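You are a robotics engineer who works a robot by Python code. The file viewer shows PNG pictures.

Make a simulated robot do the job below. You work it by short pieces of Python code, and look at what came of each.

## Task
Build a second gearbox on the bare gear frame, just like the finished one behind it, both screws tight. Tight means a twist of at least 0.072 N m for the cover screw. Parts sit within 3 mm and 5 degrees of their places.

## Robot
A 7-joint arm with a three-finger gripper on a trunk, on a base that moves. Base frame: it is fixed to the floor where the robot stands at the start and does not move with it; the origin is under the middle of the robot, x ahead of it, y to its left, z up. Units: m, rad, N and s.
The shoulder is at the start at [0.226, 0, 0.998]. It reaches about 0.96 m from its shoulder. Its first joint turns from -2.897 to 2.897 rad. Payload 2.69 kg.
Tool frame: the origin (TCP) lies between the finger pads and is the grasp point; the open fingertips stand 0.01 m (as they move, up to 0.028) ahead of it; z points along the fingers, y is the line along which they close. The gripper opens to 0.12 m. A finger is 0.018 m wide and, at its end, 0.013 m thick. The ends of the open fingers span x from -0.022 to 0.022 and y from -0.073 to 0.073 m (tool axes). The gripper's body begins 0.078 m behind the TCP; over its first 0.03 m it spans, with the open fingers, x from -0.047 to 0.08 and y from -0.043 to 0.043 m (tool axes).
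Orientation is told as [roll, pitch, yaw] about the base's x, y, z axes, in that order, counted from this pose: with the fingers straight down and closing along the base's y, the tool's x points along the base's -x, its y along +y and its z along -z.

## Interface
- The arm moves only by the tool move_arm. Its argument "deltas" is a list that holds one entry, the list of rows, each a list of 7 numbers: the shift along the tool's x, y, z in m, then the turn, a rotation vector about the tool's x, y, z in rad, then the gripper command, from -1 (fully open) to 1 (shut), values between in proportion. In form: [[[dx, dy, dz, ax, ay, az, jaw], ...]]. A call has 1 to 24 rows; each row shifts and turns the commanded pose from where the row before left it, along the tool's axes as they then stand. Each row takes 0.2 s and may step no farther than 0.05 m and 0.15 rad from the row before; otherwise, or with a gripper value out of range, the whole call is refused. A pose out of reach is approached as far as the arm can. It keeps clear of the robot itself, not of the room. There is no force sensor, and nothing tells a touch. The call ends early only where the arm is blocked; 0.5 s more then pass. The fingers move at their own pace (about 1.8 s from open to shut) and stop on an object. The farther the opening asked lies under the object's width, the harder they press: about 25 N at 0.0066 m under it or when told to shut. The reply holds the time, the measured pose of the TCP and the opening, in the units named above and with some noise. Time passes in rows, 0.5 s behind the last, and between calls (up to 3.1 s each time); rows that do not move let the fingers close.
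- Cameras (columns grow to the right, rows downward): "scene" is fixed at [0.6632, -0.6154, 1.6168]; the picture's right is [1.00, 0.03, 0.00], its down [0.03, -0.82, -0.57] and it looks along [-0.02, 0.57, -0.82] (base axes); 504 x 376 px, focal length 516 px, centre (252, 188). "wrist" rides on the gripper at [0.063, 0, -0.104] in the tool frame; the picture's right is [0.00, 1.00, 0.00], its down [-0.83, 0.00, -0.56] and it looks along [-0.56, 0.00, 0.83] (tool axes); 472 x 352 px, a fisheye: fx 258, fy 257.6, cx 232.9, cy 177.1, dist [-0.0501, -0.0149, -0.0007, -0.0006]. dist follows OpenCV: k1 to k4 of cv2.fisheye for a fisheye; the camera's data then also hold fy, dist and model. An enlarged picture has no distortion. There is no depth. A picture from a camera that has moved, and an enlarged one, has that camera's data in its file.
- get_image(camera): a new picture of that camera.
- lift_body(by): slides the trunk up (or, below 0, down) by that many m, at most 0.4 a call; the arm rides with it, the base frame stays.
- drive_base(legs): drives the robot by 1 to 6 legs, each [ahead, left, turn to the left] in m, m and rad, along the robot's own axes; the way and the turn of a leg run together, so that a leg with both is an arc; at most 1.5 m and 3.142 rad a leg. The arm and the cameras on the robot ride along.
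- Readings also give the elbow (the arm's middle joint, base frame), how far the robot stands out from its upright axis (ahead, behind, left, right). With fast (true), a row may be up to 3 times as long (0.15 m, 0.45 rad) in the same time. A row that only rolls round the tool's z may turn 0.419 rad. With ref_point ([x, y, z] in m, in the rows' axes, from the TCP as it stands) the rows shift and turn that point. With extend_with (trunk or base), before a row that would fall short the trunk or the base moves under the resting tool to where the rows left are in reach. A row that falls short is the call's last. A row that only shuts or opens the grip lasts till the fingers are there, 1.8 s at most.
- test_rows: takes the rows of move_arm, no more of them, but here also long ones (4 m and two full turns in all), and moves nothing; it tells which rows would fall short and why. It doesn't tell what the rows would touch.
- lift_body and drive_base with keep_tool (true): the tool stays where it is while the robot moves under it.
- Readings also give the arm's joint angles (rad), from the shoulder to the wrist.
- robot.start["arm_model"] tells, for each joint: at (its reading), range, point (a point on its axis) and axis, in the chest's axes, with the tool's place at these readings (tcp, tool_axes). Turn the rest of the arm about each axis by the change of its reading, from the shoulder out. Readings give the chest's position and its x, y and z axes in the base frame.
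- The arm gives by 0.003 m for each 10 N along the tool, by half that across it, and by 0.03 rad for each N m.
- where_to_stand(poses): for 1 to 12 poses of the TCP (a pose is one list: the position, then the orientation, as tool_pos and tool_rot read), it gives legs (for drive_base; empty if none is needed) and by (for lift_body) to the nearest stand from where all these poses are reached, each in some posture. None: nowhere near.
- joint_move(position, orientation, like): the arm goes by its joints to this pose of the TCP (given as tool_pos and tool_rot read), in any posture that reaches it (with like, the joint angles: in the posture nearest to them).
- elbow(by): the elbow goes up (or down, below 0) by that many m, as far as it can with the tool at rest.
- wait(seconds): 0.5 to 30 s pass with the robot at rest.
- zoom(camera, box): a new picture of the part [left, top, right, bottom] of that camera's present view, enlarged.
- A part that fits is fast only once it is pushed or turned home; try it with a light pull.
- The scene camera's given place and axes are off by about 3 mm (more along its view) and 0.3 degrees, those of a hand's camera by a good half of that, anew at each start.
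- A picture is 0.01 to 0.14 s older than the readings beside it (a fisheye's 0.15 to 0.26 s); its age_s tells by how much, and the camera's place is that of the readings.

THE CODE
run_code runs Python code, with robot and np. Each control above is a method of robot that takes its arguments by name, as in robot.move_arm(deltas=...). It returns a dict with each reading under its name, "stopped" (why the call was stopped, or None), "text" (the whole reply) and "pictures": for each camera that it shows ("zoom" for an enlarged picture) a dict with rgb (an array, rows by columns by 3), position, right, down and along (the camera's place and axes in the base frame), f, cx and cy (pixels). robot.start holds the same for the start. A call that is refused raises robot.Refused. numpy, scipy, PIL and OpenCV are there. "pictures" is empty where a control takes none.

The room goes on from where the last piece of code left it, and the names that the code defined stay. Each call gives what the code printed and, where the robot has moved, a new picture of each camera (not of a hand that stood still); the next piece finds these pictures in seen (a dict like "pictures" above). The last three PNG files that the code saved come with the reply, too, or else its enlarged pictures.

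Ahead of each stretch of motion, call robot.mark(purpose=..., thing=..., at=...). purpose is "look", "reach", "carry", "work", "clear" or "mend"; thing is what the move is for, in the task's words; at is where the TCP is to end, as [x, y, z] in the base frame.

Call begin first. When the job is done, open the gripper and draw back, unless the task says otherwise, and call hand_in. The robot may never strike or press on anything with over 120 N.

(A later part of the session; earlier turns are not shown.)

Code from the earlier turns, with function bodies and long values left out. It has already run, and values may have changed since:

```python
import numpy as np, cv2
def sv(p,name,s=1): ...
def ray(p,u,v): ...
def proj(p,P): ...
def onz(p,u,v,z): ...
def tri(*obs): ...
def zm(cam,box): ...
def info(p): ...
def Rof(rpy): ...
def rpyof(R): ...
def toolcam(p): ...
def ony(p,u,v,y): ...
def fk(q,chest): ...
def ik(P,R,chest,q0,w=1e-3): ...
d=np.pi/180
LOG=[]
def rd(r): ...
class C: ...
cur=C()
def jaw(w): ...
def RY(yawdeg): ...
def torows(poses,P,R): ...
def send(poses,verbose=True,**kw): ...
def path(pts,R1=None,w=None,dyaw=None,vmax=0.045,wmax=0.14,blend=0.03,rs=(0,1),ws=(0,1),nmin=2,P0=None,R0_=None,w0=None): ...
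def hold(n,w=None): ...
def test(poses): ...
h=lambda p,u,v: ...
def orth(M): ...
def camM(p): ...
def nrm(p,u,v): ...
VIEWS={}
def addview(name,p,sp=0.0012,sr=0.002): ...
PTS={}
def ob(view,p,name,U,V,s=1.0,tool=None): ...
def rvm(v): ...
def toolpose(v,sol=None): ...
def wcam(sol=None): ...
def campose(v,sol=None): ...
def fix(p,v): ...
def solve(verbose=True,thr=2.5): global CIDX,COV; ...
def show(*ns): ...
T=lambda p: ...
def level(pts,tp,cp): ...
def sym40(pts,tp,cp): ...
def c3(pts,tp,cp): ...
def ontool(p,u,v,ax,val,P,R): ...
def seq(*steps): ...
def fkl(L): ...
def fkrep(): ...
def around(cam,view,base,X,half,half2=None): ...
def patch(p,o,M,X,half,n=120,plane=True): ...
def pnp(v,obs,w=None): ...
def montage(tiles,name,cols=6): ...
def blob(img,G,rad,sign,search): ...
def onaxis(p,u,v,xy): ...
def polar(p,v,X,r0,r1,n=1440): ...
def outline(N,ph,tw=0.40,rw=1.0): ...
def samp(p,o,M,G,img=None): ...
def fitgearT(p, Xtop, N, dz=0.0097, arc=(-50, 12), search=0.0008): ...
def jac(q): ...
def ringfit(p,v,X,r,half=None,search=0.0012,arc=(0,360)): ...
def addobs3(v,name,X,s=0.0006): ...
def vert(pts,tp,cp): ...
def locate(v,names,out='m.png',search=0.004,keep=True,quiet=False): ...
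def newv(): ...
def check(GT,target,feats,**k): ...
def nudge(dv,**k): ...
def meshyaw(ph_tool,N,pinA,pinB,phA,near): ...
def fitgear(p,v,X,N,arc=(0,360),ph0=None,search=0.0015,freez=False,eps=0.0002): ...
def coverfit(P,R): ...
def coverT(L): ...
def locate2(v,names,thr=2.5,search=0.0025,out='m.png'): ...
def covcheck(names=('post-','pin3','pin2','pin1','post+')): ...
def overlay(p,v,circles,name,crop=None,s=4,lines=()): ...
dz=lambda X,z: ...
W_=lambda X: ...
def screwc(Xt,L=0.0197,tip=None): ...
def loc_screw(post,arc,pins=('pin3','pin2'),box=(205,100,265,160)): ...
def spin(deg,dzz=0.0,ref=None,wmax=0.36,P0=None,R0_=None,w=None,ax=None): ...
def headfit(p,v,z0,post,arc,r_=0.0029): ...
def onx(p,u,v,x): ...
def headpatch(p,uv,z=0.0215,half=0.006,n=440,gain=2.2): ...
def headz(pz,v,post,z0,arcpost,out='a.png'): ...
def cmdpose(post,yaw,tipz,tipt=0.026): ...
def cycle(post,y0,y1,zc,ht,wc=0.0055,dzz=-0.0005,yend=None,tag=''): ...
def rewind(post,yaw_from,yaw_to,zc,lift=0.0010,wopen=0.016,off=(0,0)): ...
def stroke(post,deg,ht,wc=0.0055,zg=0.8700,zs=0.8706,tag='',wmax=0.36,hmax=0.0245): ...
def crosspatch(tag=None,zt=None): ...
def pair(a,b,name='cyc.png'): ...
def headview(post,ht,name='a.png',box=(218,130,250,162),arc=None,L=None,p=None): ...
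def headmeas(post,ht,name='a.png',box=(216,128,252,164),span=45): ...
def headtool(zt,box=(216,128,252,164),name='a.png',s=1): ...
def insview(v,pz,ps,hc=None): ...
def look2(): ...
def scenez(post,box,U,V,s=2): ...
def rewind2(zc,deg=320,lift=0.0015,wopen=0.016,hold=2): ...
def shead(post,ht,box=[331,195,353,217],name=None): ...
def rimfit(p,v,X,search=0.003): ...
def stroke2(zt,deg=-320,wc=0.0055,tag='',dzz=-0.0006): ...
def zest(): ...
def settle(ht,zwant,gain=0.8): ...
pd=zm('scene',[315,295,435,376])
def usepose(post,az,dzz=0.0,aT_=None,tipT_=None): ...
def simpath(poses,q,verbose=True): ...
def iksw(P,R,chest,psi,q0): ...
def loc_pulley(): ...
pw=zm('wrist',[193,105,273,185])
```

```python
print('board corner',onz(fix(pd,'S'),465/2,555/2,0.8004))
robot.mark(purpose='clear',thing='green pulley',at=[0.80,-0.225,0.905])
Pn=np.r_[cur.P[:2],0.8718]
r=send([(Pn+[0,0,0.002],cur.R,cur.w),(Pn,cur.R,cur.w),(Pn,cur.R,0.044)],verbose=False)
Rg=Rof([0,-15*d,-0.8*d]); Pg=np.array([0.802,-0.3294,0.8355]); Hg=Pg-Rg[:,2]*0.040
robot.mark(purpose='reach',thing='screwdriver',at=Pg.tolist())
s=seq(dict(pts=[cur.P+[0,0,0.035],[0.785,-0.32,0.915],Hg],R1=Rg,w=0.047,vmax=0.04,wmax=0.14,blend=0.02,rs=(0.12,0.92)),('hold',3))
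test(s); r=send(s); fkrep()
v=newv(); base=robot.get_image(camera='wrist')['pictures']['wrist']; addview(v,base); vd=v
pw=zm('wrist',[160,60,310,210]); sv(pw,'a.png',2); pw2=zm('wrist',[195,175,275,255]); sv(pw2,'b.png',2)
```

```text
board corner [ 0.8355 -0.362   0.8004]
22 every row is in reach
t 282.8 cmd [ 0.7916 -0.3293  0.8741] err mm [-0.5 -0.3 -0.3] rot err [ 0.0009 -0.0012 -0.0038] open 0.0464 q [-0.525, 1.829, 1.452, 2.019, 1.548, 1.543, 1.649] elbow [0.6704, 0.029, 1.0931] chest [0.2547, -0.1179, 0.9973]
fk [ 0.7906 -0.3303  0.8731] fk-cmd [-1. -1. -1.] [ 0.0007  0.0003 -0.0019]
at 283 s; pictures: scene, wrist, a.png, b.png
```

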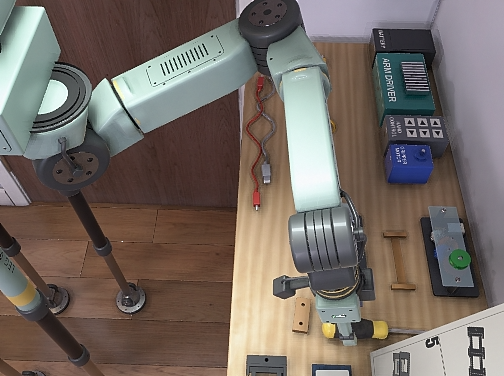

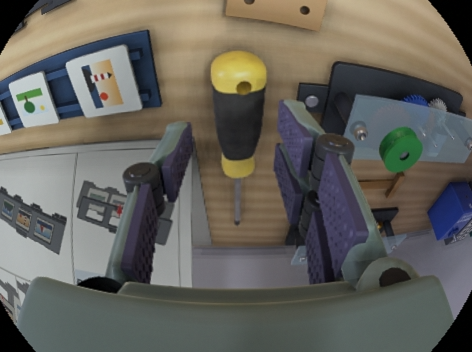

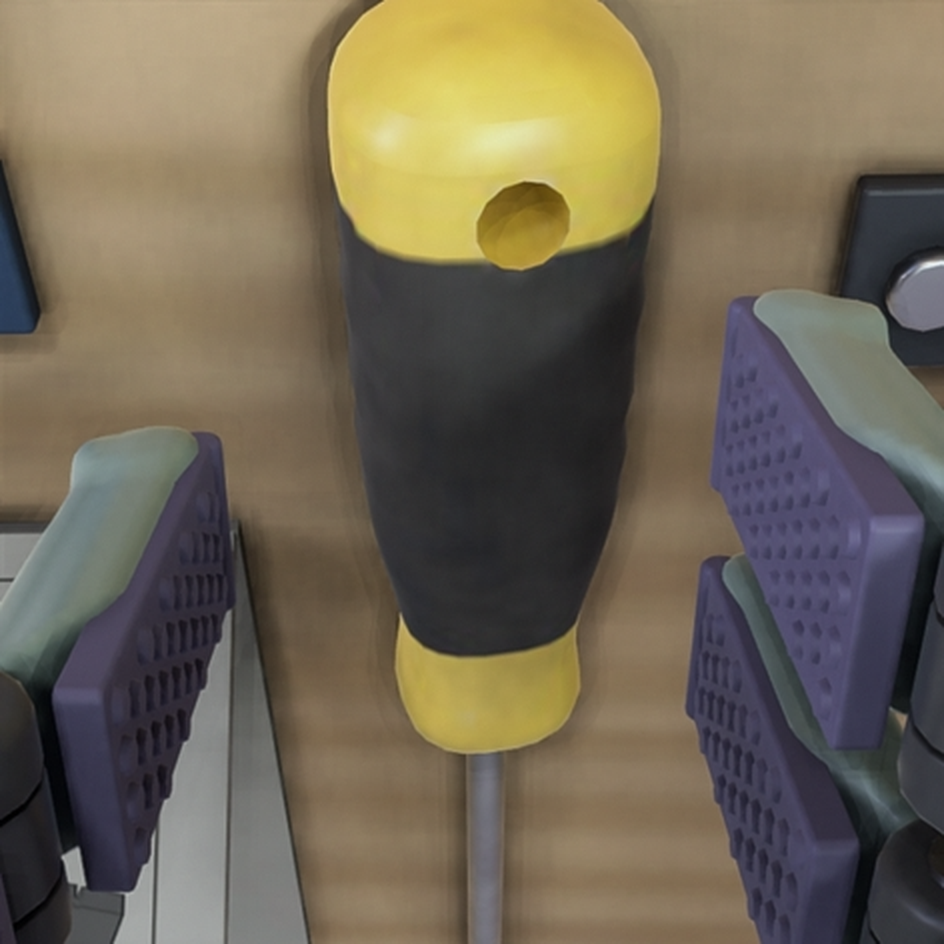

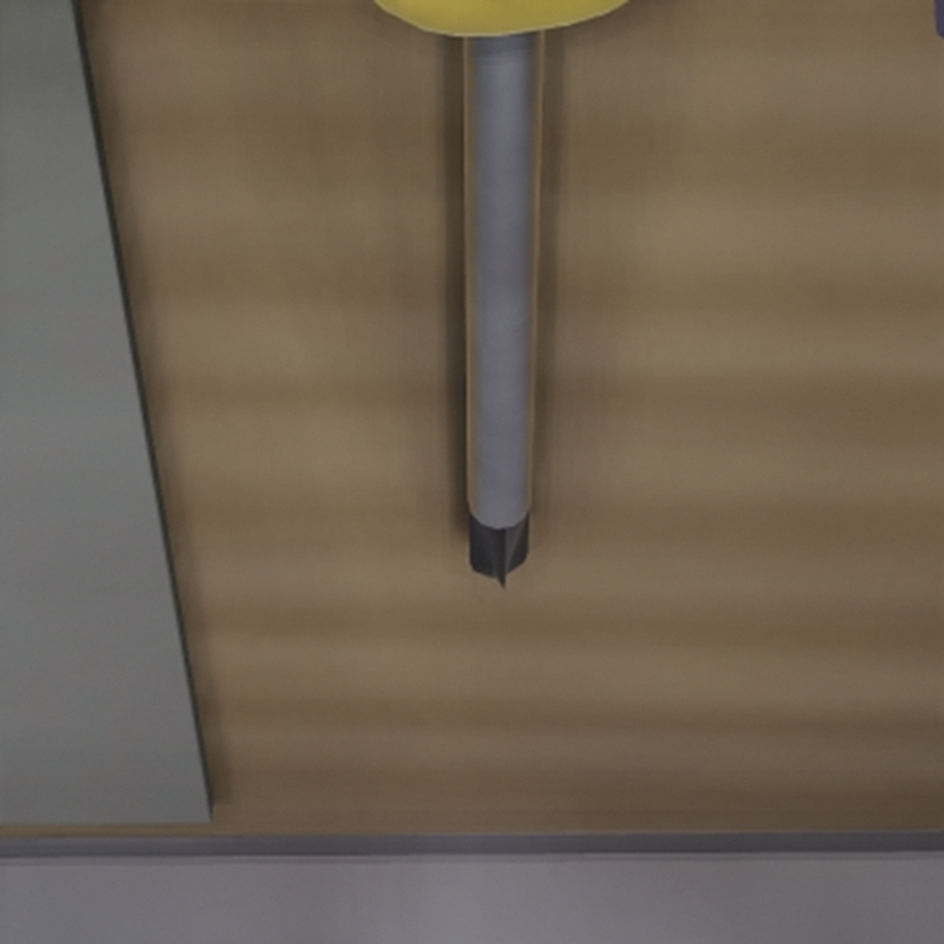

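```python
P,R=locate(vd,['rivet-'],keep=False,out=None) if False else toolpose(vd)
pW=fix(pw,vd); pW2=fix(pw2,vd); pS=fix(pd,'S')
o,d0=ray(pS,130/2,340.5/2); _,d1=ray(pS,880/2,383.5/2); n=np.cross(d0,d1); n/=np.linalg.norm(n)
def onplane(p,u,v):
    oo,dd=ray(p,u,v); return oo+dd*((o-oo)@n)/(dd@n)
for p,u,v_ in [(pW,494.5,110),(pW,491,420),(pW,488,670),(pW2,504,40),(pW2,499.5,510),(pW2,499,575)]:
    X=onplane(p,u/2,v_/2); print(X,'tool',(R.T@(X-P)).round(4),'| z=.817',onz(p,u/2,v_/2,0.817))
print(P)
```

```text
[ 0.7733 -0.3273  0.8128] tool [0.0331 0.0029 0.0545] | z=.817 [ 0.7713 -0.3274  0.817 ]
[ 0.8133 -0.3275  0.8103] tool [-0.0049  0.0033  0.0673] | z=.817 [ 0.8084 -0.3276  0.817 ]
[ 0.8609 -0.3277  0.8074] tool [-0.0501  0.0037  0.0824] | z=.817 [ 0.851  -0.3279  0.817 ]
[ 0.8811 -0.328   0.8068] tool [-0.0695  0.0036  0.0882] | z=.817 [ 0.8693 -0.3282  0.817 ]
[ 0.9599 -0.3283  0.8019] tool [-0.1442  0.0043  0.1134] | z=.817 [ 0.9352 -0.3285  0.817 ]
[ 0.9744 -0.3283  0.8009] tool [-0.158   0.0045  0.1181] | z=.817 [ 0.9468 -0.3286  0.817 ]
[ 0.7911 -0.3305  0.874 ]
at 283 s; pictures: none, as the robot has not moved
```

```python
Pg=np.array([0.7935,-0.3266,0.8352])
r=send(seq(dict(pts=[Pg+[-0.002,0,0.022],Pg],vmax=0.014,blend=0.008),('hold',1))); fkrep()
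if abs(r['tool_pos'][2]-0.835)<0.002:
    r=send([(cur.P,cur.R,0.022)]*3); fkrep()
Pgrab,Rgrab=cur.P.copy(),cur.R.copy(); Lgrab=LOG[-1]
pw=zm('wrist',[160,80,310,280]); sv(pw,'a.png',2); ps=zm('scene',[305,290,405,365]); sv(ps,'b.png',2)
```

```text
t 284.0 cmd [ 0.7935 -0.3266  0.8352] err mm [ 0.3 -2.4 -0.1] rot err [ 0.0029 -0.0012 -0.0033] open 0.0464 q [-0.522, 1.785, 1.529, 2.037, 1.621, 1.494, 1.632] elbow [0.6769, 0.0301, 1.0765] chest [0.2547, -0.118, 0.9973]
fk [ 0.7936 -0.3293  0.8339] fk-cmd [ 0.1 -2.7 -1.3] [ 0.0007  0.0015 -0.003 ]
t 285.4 cmd [ 0.7935 -0.3266  0.8352] err mm [ 0.4 -2.3 -0.1] rot err [ 0.0029 -0.0012 -0.0013] open 0.0338 q [-0.522, 1.785, 1.529, 2.037, 1.621, 1.494, 1.63] elbow [0.6769, 0.0301, 1.0765] chest [0.2547, -0.1179, 0.9973]
fk [ 0.7936 -0.3292  0.8339] fk-cmd [ 0.1 -2.6 -1.3] [ 0.0001  0.0015 -0.0011]
at 285 s; pictures: scene, wrist, a.png, b.png
```

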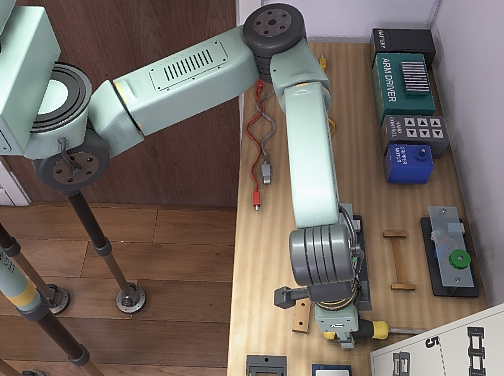

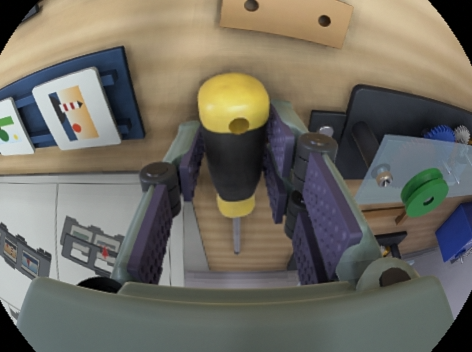

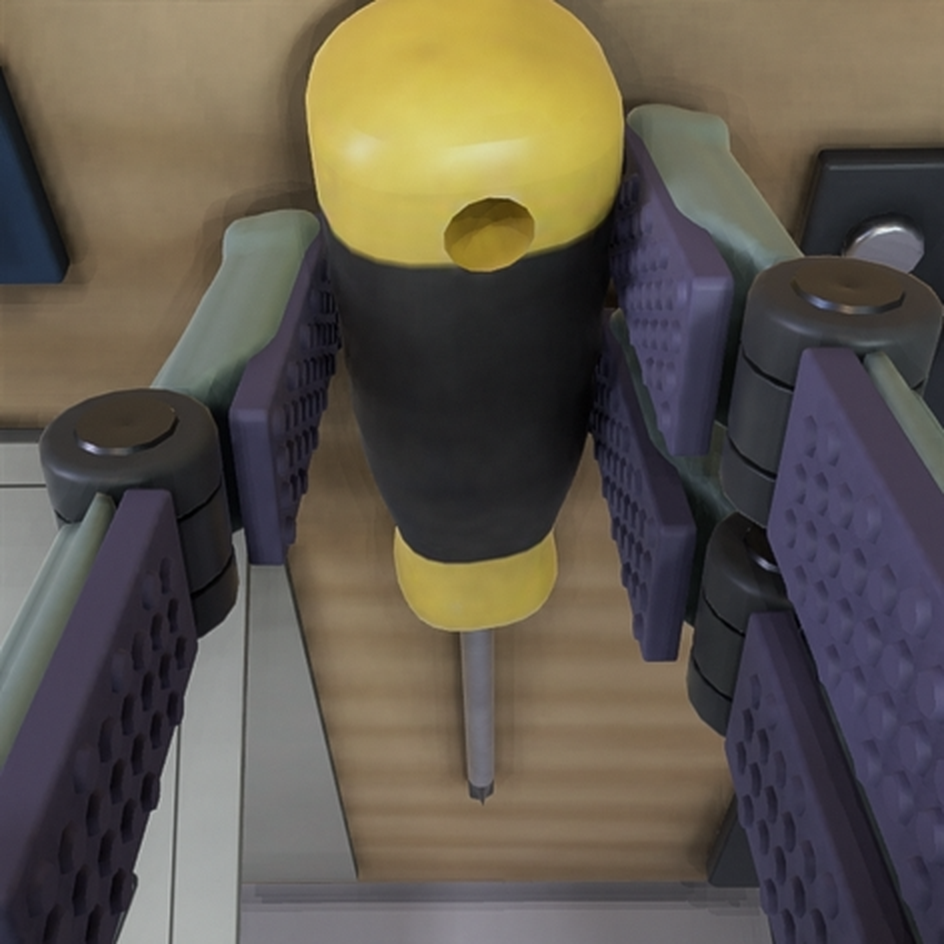

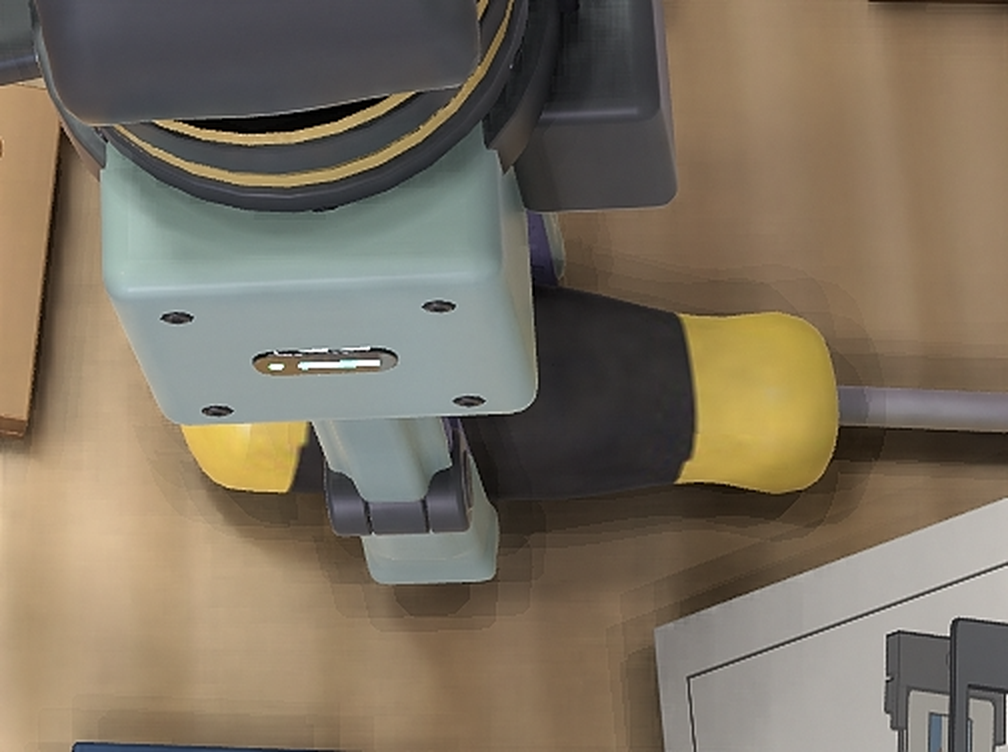

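```python
Pf=np.array(LOG[-1]['tool_pos'])*0.5+fkl(LOG[-1])[0]*0.5; Rf=fkl(LOG[-1])[1]
v=newv(); addview(v,robot.get_image(camera='wrist')['pictures']['wrist']); VIEWS[v]['P']=Pf; VIEWS[v]['R']=Rf
pW=fix(pw,v); pS=fix(ps,'S'); o,d0=ray(pS,780/2,402.5/2); _,d1=ray(pS,1000/2,411/2); n=np.cross(d0,d1); n/=np.linalg.norm(n)
o,d0=ray(pS,250/2,384/2); n=np.cross(d0,d1); n/=np.linalg.norm(n)
A=[onplane(pW,u/2,v_/2) for u,v_ in [(465,110),(475.5,570),(478,640),(482,799)]]
for X in A: print(X,(Rf.T@(X-Pf)).round(4))
ptip0=zm('wrist',[215,215,260,265]); sv(ptip0,'a.png',2)
tipT=Rf.T@(onz(pW,482/2,799/2,0.805)-Pf); bT=Rf.T@(onz(pW,465/2,110/2,0.8172)-Pf); aT=(tipT-bT)/np.linalg.norm(tipT-bT); print('tipT',tipT,'aT',aT,np.linalg.norm(tipT-bT))
def tippath(pts,R1,P0=None,R0_=None,vmax=0.03,wmax=0.13,**k):
    P0=cur.P if P0 is None else P0; Ra=cur.R if R0_ is None else R0_
    for vm in np.arange(vmax,0.002,-0.002):
        pp=path(pts,R1=R1,P0=P0+Ra@tipT,R0_=Ra,vmax=vm,wmax=wmax,**k); out=[(T-R@tipT,R,w) for T,R,w in pp]
        if np.linalg.norm(np.array(torows(out,P0,Ra))[:,:3],axis=1).max()<0.048: return out
T0=cur.P+cur.R@tipT; Pu,Ru=usepose('post-',80,0.012); Th=Pu+Ru@tipT
s=tippath([T0+[-0.003,0.003,0.055],[0.90,-0.295,0.895],Th+[0,0,0.025],Th],Ru,rs=(0.13,0.88),blend=0.04)
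print(len(s)); 
for P,R,w in s[::2]: print(P.round(3),'tip',(P+R@tipT).round(3),'butt',(P+R@(tipT-0.21*aT)).round(3),'wrist',(P-0.235*R[:,2]).round(3))
test(s)
route=[s[i] for i in (3,8,12,16,-1)]+[(*usepose('post-',az),0.022) for az in (80,65,50,40,30)]
print(robot.test_rows(deltas=[torows(route,cur.P,cur.R)])['text'])
route=[s[i] for i in (3,8,12,16,-1)]+[(*usepose('post+',az),0.022) for az in (70,60,55,50,45,40,70,100,120,135,145)]
print(robot.test_rows(deltas=[torows(route,cur.P,cur.R)])['text'])
```

```text
[ 0.7732 -0.3293  0.8122] [ 0.0256 -0.0005  0.0162]
[ 0.8626 -0.3287  0.8095] [-0.0601  0.0014  0.0419]
[ 0.8871 -0.3283  0.8083] [-0.0834  0.0021  0.0494]
[ 0.9641 -0.3277  0.8055] [-0.1571  0.0039  0.0718]
tipT [-0.1581  0.004   0.0726] aT [-0.9481  0.0231  0.3171] 0.1955308802188487
22
[ 0.793 -0.326  0.84 ] tip [ 0.965 -0.325  0.811] butt [ 0.755 -0.327  0.824] wrist [ 0.732 -0.325  1.067]
[ 0.792 -0.325  0.863] tip [ 0.964 -0.324  0.834] butt [ 0.754 -0.325  0.847] wrist [ 0.731 -0.324  1.09 ]
[ 0.791 -0.336  0.909] tip [ 0.956 -0.32   0.858] butt [ 0.752 -0.342  0.898] wrist [ 0.758 -0.316  1.141]
[ 0.787 -0.342  0.954] tip [ 0.939 -0.312  0.874] butt [ 0.748 -0.355  0.95 ] wrist [ 0.787 -0.293  1.184]
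[ 0.786 -0.34   0.992] tip [ 0.918 -0.303  0.884] butt [ 0.749 -0.358  0.997] wrist [ 0.813 -0.259  1.211]
[ 0.789 -0.331  1.023] tip [ 0.895 -0.293  0.891] butt [ 0.756 -0.353  1.036] wrist [ 0.835 -0.216  1.222]
[ 0.793 -0.316  1.044] tip [ 0.872 -0.284  0.892] butt [ 0.767 -0.34   1.065] wrist [ 0.851 -0.168  1.217]
[ 0.799 -0.294  1.056] tip [ 0.848 -0.275  0.89 ] butt [ 0.78  -0.318  1.084] wrist [ 0.859 -0.116  1.197]
[ 0.804 -0.267  1.061] tip [ 0.825 -0.266  0.888] butt [ 0.794 -0.289  1.094] wrist [ 0.857 -0.064  1.167]
[ 0.804 -0.238  1.058] tip [ 0.801 -0.257  0.885] butt [ 0.801 -0.257  1.095] wrist [ 0.843 -0.019  1.133]
[ 0.798 -0.236  1.038] tip [ 0.794 -0.254  0.865] butt [ 0.794 -0.254  1.075] wrist [ 0.836 -0.016  1.113]
22 every row is in reach
every row is in reach
would fall short: row 11, 15 (row 11: joint 6 at its end (1 is at the shoulder); short by 0.002 m and 0.105 rad; another posture of the arm reaches the last pose; with extend_with the robot looks for a place from which the rows are in reach)
at 285 s; pictures: scene, wrist, a.png
```

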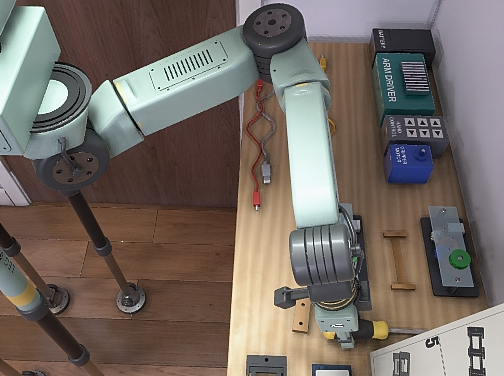

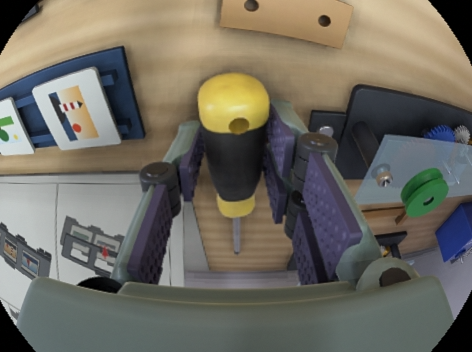

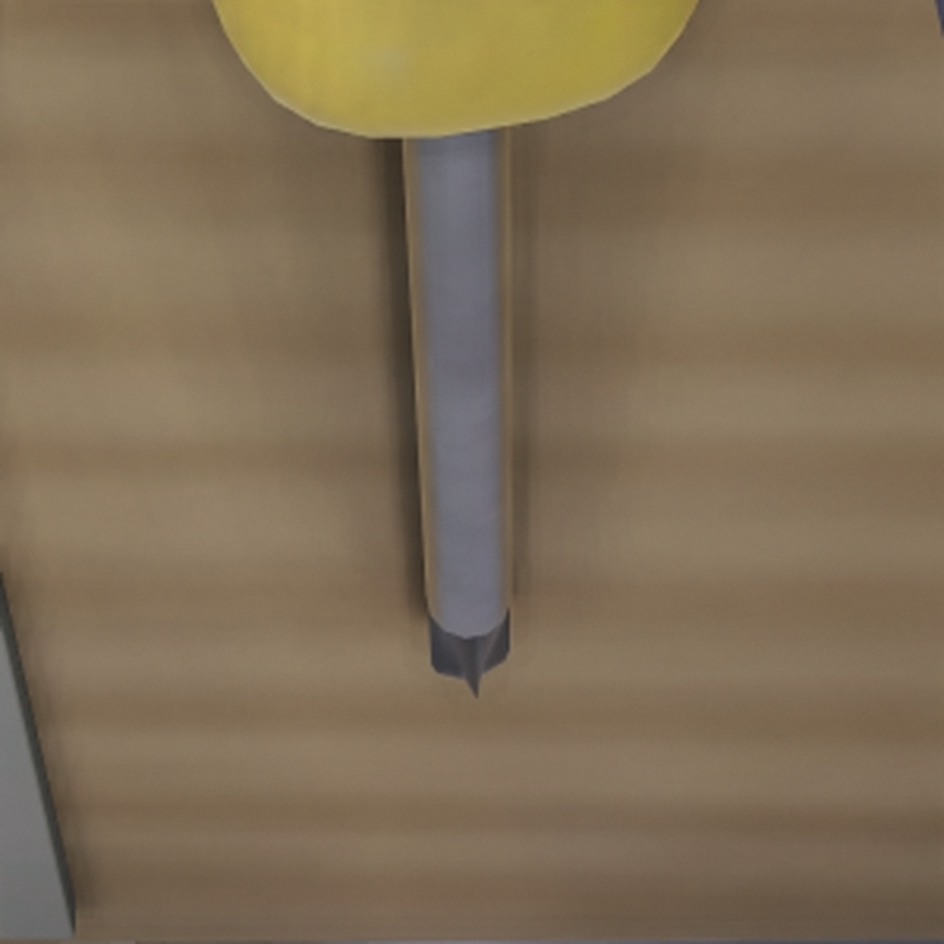

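```python
AZ=80
Pu,Ru=usepose('post-',AZ,0.024); Th=Pu+Ru@tipT
robot.mark(purpose='carry',thing='screwdriver',at=usepose('post-',AZ,-0.003)[0].tolist())
s=tippath([T0+[-0.003,0.003,0.055],[0.90,-0.295,0.90],Th+[0,0,0.020],Th],Ru,rs=(0.13,0.9),blend=0.04)
s+=[s[-1]]*(3 if len(s)<=21 else 24-len(s)); print(len(s))
r=send(s); fkrep()
r=robot.wait(seconds=0.5); rd(r); LOG[-1]['cmdP']=cur.P.copy(); LOG[-1]['cmdR']=cur.R.copy()
pw=zm('wrist',[200,210,270,290]); sv(pw,'a.png',2); ps=zm('scene',[315,235,375,290]); sv(ps,'b.png',2)
```

```text
24
t 290.7 cmd [ 0.7977 -0.2357  1.0451] err mm [ 0.5  0.3 -0.4] rot err [ 0.0008 -0.0019  0.0034] open 0.0338 q [-0.986, 1.367, 1.073, 1.791, 0.686, 1.3, 0.901] elbow [0.574, 0.1618, 0.9454] chest [0.2558, -0.1174, 1.0015]
fk [ 0.7982 -0.2363  1.0466] fk-cmd [ 0.5 -0.5  1.5] [ 0.0027 -0.0034  0.0032]
at 291 s; pictures: scene, wrist, a.png, b.png
```

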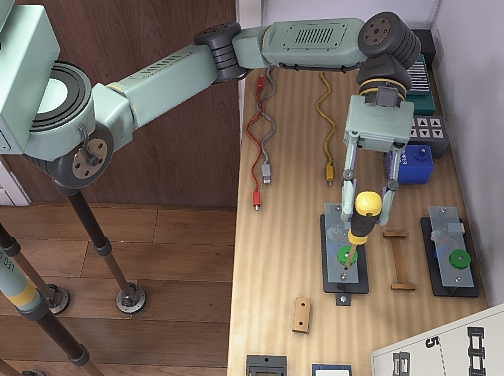

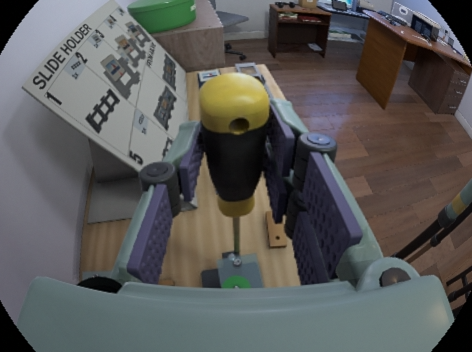

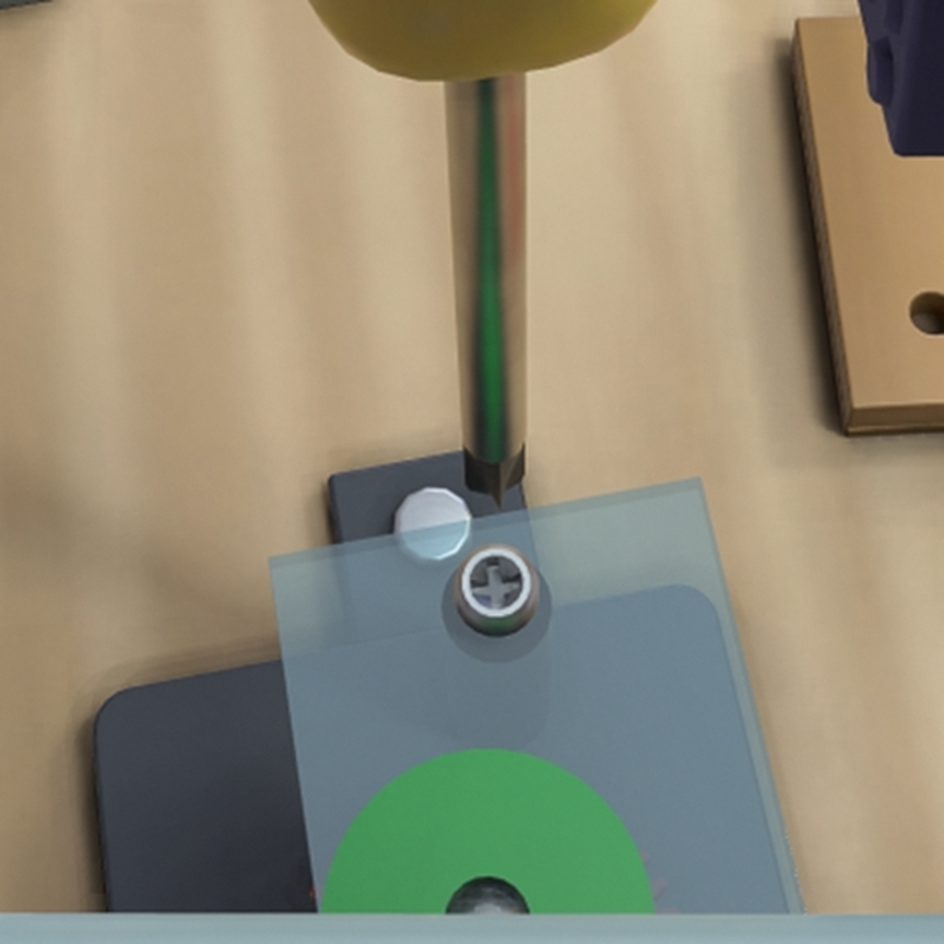

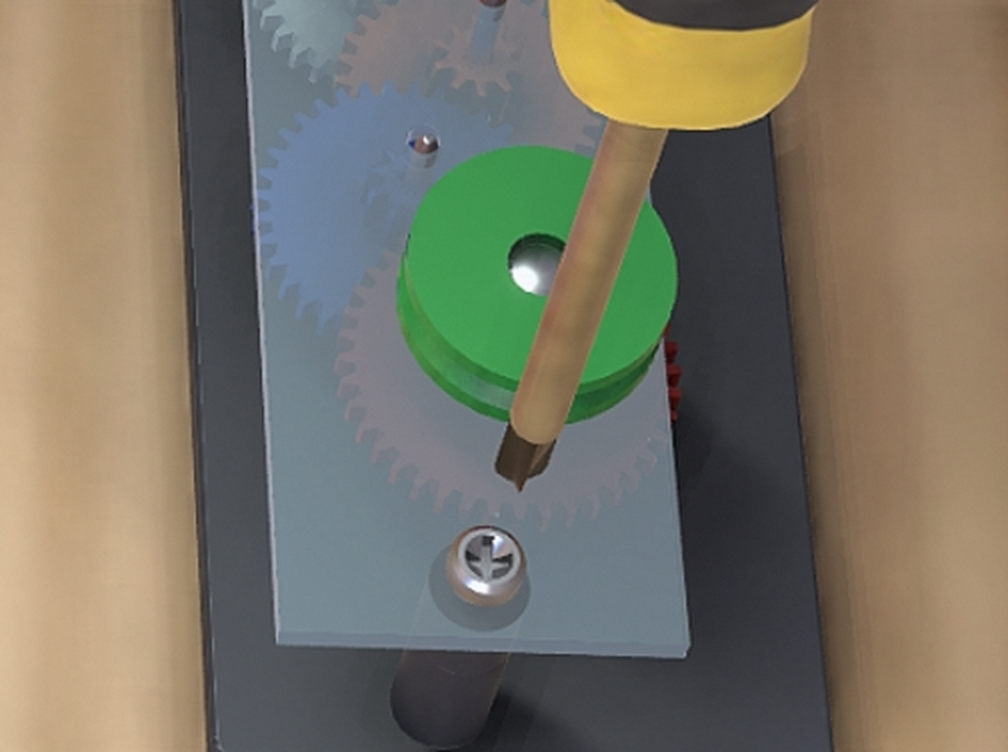

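```python
def drvview(pw,head,uv0):
    v=newv(); addview(v,robot.get_image(camera='wrist')['pictures']['wrist']); Pf,Rf=fkl(LOG[-1]); VIEWS[v]['P']=Pf*0.4+0.6*np.array(LOG[-1]['tool_pos']); VIEWS[v]['R']=Rf
    X=onz(fix(pw,v),uv0[0]/2,uv0[1]/2,PTS[head][2]); hc,sh=rimfit(pw,v,X,0.0006); VIEWS[v]['P']=VIEWS[v]['P']-(hc-PTS[head]); print('view shift',((PTS[head]-hc)*1e3).round(1),round(sh,2)); return v
v=drvview(pw,'head-',(496,583)); pW=fix(pw,v); pS=fix(ps,'S'); P,R=toolpose(v)
print('scene head',np.array(proj(pS,PTS['head-']))*2)
C,e=tri((pW,495/2,483.5/2),(pS,523/2,468.5/2)); print('bit corners centre',C,e,'off',((C-PTS['head-'])*1e3).round(2),'tool',R.T@(C-P))
C2,e=tri((pW,494/2,440/2),(pS,535/2,424/2)); print('shank end',C2,e)
def planeof(p,a,b):
    o,d0=ray(p,a[0]/2,a[1]/2); _,d1=ray(p,b[0]/2,b[1]/2); n=np.cross(d0,d1); return n/np.linalg.norm(n)
n1=planeof(pW,(485,85),(494.5,440)); n2=planeof(pS,(637.5,128),(535,420)); ax=np.cross(n1,n2); ax/=np.linalg.norm(ax); ax*=-np.sign(ax[2]); print('axis by planes',ax,'assumed',R@aT, 'dot with planes',n1@(R@aT),n2@(R@aT))
sc=zm('scene',[330,150,410,290]); sv(sc,'a.png',2)
ph=zm('wrist',[160,60,310,280]); sv(ph,'b.png',2)
```

```text
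view shift [-1.6 -0.5  0. ] 0.73
scene head [488.3021 556.1592]
bit corners centre [ 0.7943 -0.2552  0.874 ] [0.0003, 0.0003] off [-0.08 -0.99 25.95] tool [-0.1562  0.0033  0.0724]
shank end [ 0.7941 -0.2551  0.8855] [0.0001, 0.0001]
axis by planes [ 0.0084  0.0383 -0.9992] assumed [ 0.0021  0.0011 -1.    ] dot with planes 4.6159900536761955e-06 -0.007516753068556494
at 291 s; pictures: a.png, b.png
```

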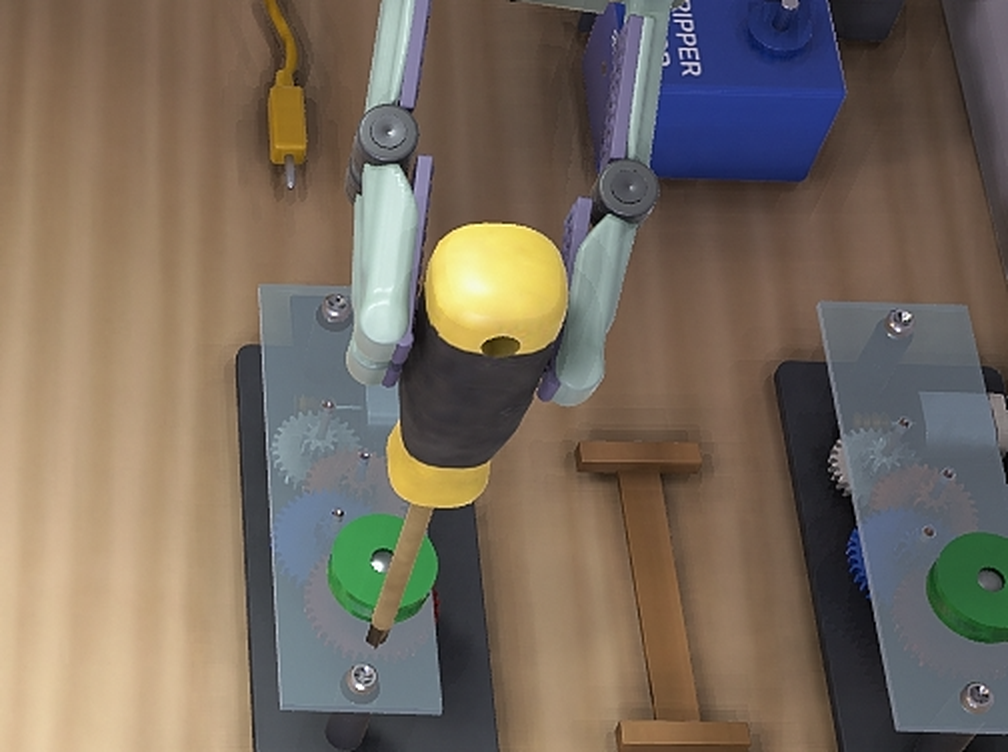

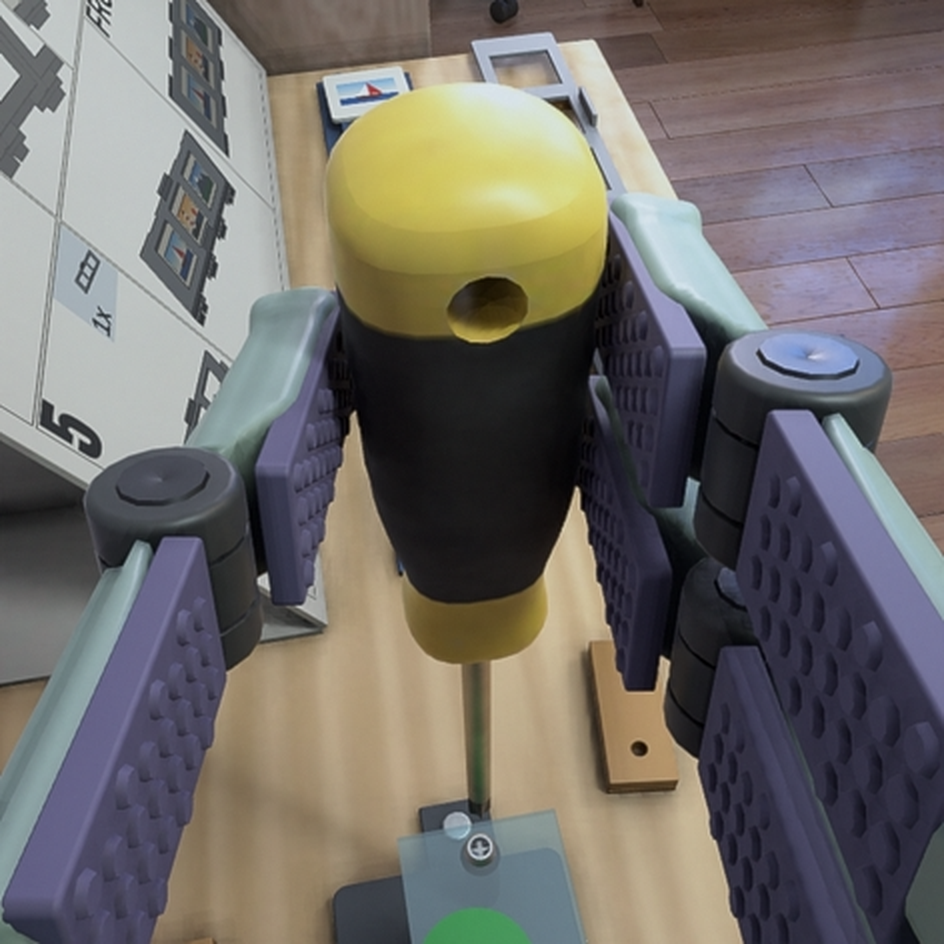

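```python
Bt,e=tri((fix(ph,v),468/2,165/2),(fix(sc,'S'),497/2,280/2)); print('butt',Bt,e,'axis',(C-Bt)/np.linalg.norm(C-Bt))
Cl,e=tri((fix(ph,v),476/2,600/2),(fix(sc,'S'),439/2,462/2)); print('collar',Cl,e,'axis',(C-Cl)/np.linalg.norm(C-Cl))
CT=R.T@(C-P); tipT=CT+0.0047*aT
apex=P+R@tipT; print('apex',apex,'cmd apex',cur.P+cur.R@tipT)
OFFD=apex-(cur.P+cur.R@tipT)
AZ=78; Pu,Ru=usepose('post-',AZ,0.0025); Pu=Pu-OFFD
s=tippath([Pu+Ru@tipT],Ru,vmax=0.008); s+=[s[-1]]*4
r=send(s); fkrep()
def drvlook(head,boxS,n=2):
    v=newv(); base=robot.get_image(camera='wrist')['pictures']['wrist']
    pw=zm('wrist',[215,232,258,275]); sv(pw,'a.png',2); ps=zm('scene',boxS); sv(ps,'b.png',2); return pw,ps
pw,ps=drvlook('head-',[330,262,358,288])
```

```text
butt [ 0.793  -0.2568  1.0708] [0.0004, 0.0004] axis [ 0.0063  0.0084 -0.9999]
collar [ 0.7941 -0.2552  0.9811] [0.0008, 0.0008] axis [ 0.0015  0.     -1.    ]
apex [ 0.7943 -0.2552  0.8693] cmd apex [ 0.7949 -0.2547  0.8693]
t 292.8 cmd [ 0.7984 -0.2349  1.0264] err mm [ 2.7  0.4 -0.3] rot err [ 0.0006 -0.0026  0.0012] open 0.0338 q [-0.974, 1.335, 1.094, 1.77, 0.693, 1.335, 0.948] elbow [0.5804, 0.1597, 0.9307] chest [0.2559, -0.1175, 1.0015]
fk [ 0.8007 -0.2356  1.0272] fk-cmd [ 2.2 -0.7  0.8] [ 0.0008 -0.0029  0.0021]
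at 293 s; pictures: scene, wrist, a.png, b.png
```

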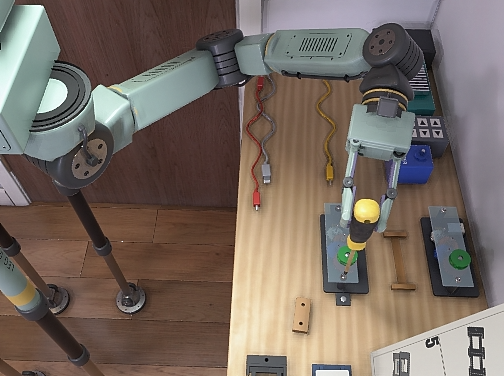

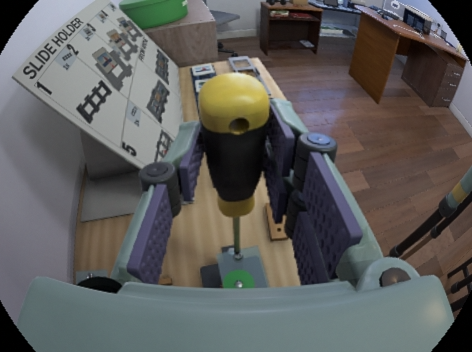

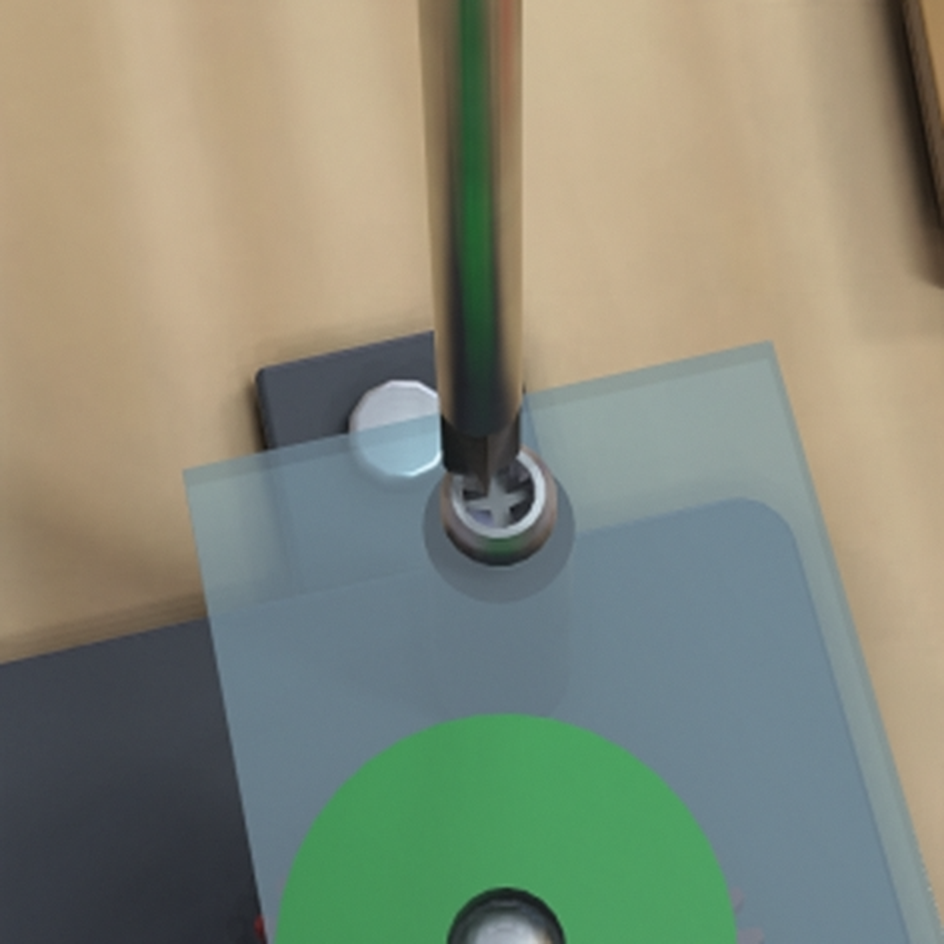

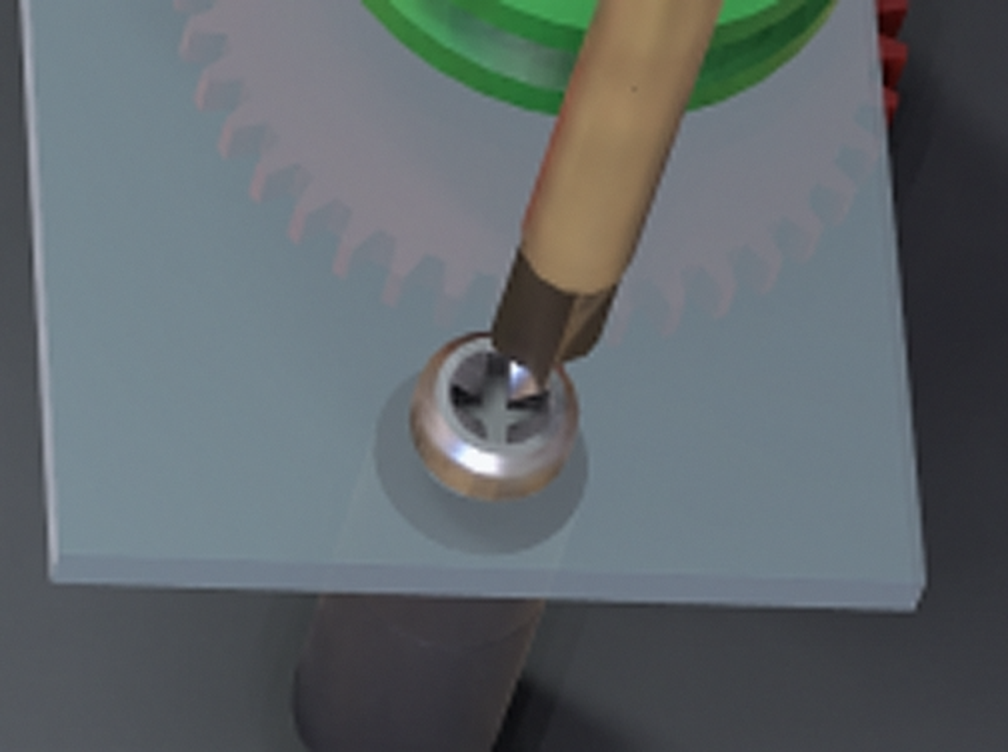

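```python
def bitoff(head,pw,ps,huv,wuv,suv):
    v=drvview(pw,head,huv); C,e=tri((fix(pw,v),wuv[0]/2,wuv[1]/2),(fix(ps,'S'),suv[0]/2,suv[1]/2)); P,R=toolpose(v)
    o=C-PTS[head]; print('corners off mm',(o*1e3).round(2),e,'tool',(R.T@(C-P)).round(4),'| by hand pose',((P+R@CT-PTS[head])*1e3).round(2),'scene head',(np.array(proj(fix(ps,'S'),PTS[head]))*2).round()); return o
o=bitoff('head-',pw,ps,(499,492),(480,461),(545,340))
```

```text
view shift [-2.  -0.6  0. ] 0.83
corners off mm [ 1.47 -0.    7.31] [0.0, 0.0] tool [-0.1561  0.0035  0.0724] | by hand pose [1.66 0.03 7.27] scene head [500. 395.]
at 293 s; pictures: none, as the robot has not moved
```

```python
robot.mark(purpose='work',thing='cover screw 1',at=(cur.P+[-0.0013,0,-0.006]).tolist())
r=send(seq(dict(pts=[cur.P+[-0.0013,0,-0.0012],cur.P+[-0.0013,0,-0.0048]],nmin=4),('hold',4))); fkrep()
pw,ps=drvlook('head-',[330,262,358,288])
```

```text
t 294.5 cmd [ 0.7971 -0.2349  1.0216] err mm [-0.  -1.4  0. ] rot err [ 0.0025 -0.0032  0.0002] open 0.0338 q [-0.981, 1.326, 1.1, 1.784, 0.698, 1.33, 0.948] elbow [0.5749, 0.1578, 0.93] chest [0.2559, -0.1175, 1.0015]
fk [ 0.7978 -0.2363  1.023 ] fk-cmd [ 0.7 -1.4  1.5] [ 0.0003 -0.0025  0.0018]
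at 295 s; pictures: scene, wrist, a.png, b.png
```

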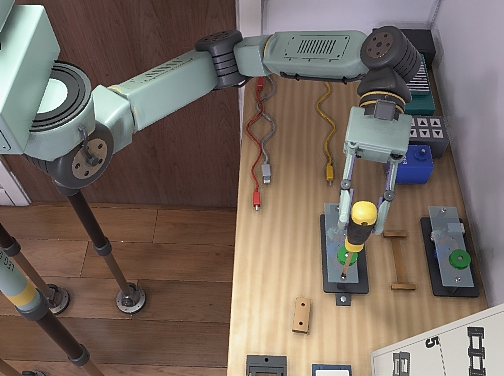

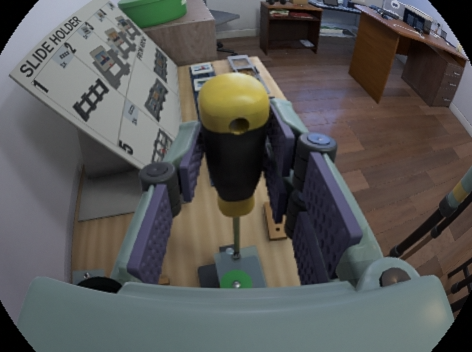

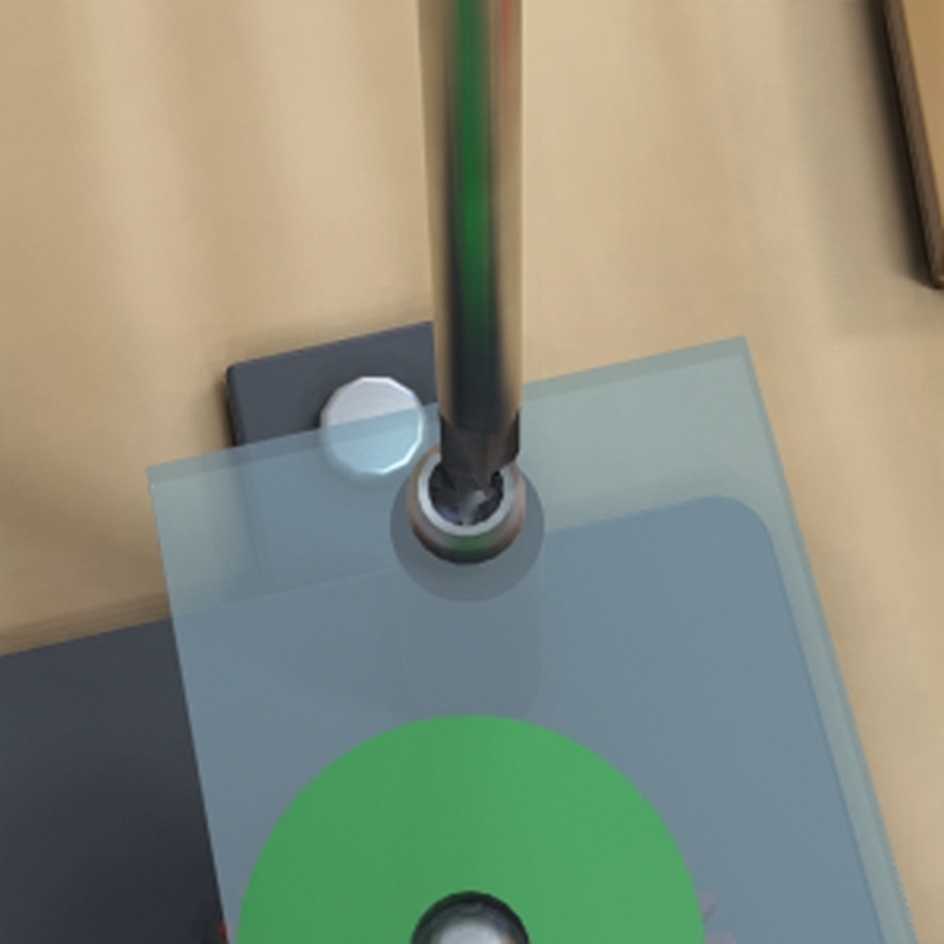

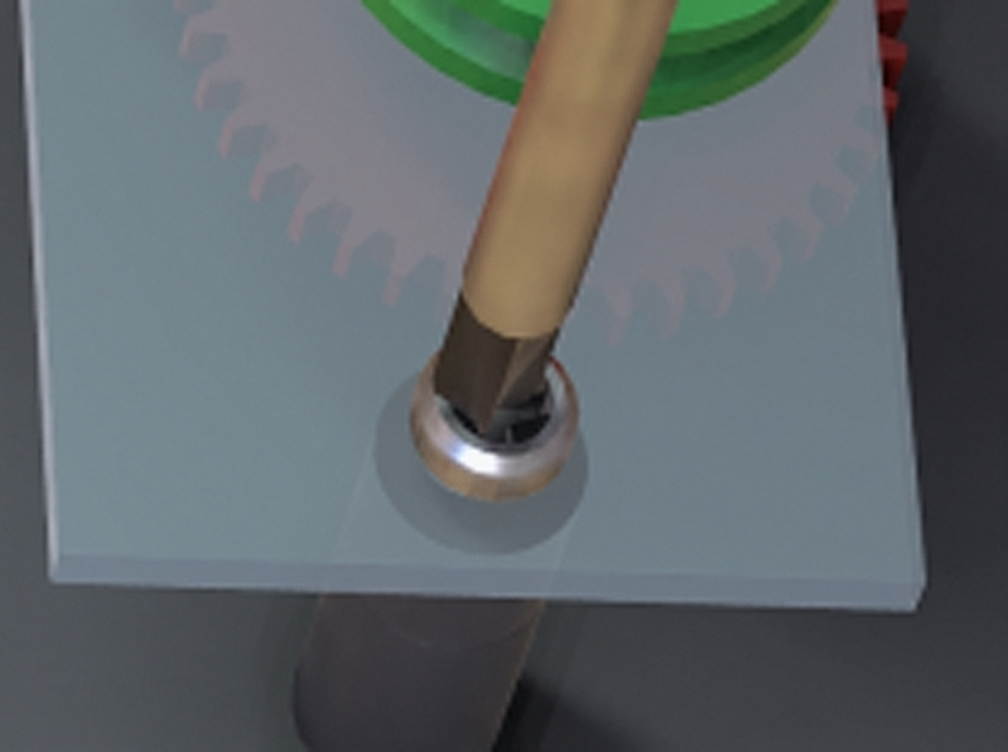

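```python
o=bitoff('head-',pw,ps,(466,493),(480,461),(489.5,386))
r=send(seq(dict(pts=[cur.P+[-o[0]*0.5,-o[1]*0.7,-0.001],cur.P+[-o[0]*0.5,-o[1]*0.7,-0.0042]],nmin=4),('hold',4))); fkrep()
pw,ps=drvlook('head-',[330,262,358,288])
```

```text
view shift [-1.1  0.   0. ] 0.62
corners off mm [-1.15 -0.84  3.03] [0.0001, 0.0001] tool [-0.1561  0.0034  0.0724] | by hand pose [-1.06 -0.81  2.91] scene head [500. 395.]
t 296.2 cmd [ 0.7977 -0.2343  1.0174] err mm [ 0.2 -0.4  1.8] rot err [-0.005  -0.0038  0.0018] open 0.0338 q [-0.983, 1.318, 1.101, 1.782, 0.702, 1.333, 0.955] elbow [0.5746, 0.1588, 0.9259] chest [0.2558, -0.1174, 1.0015]
fk [ 0.7989 -0.2345  1.0205] fk-cmd [ 1.1 -0.2  3.2] [-0.003  -0.0051  0.0027]
at 296 s; pictures: scene, wrist, a.png, b.png
```

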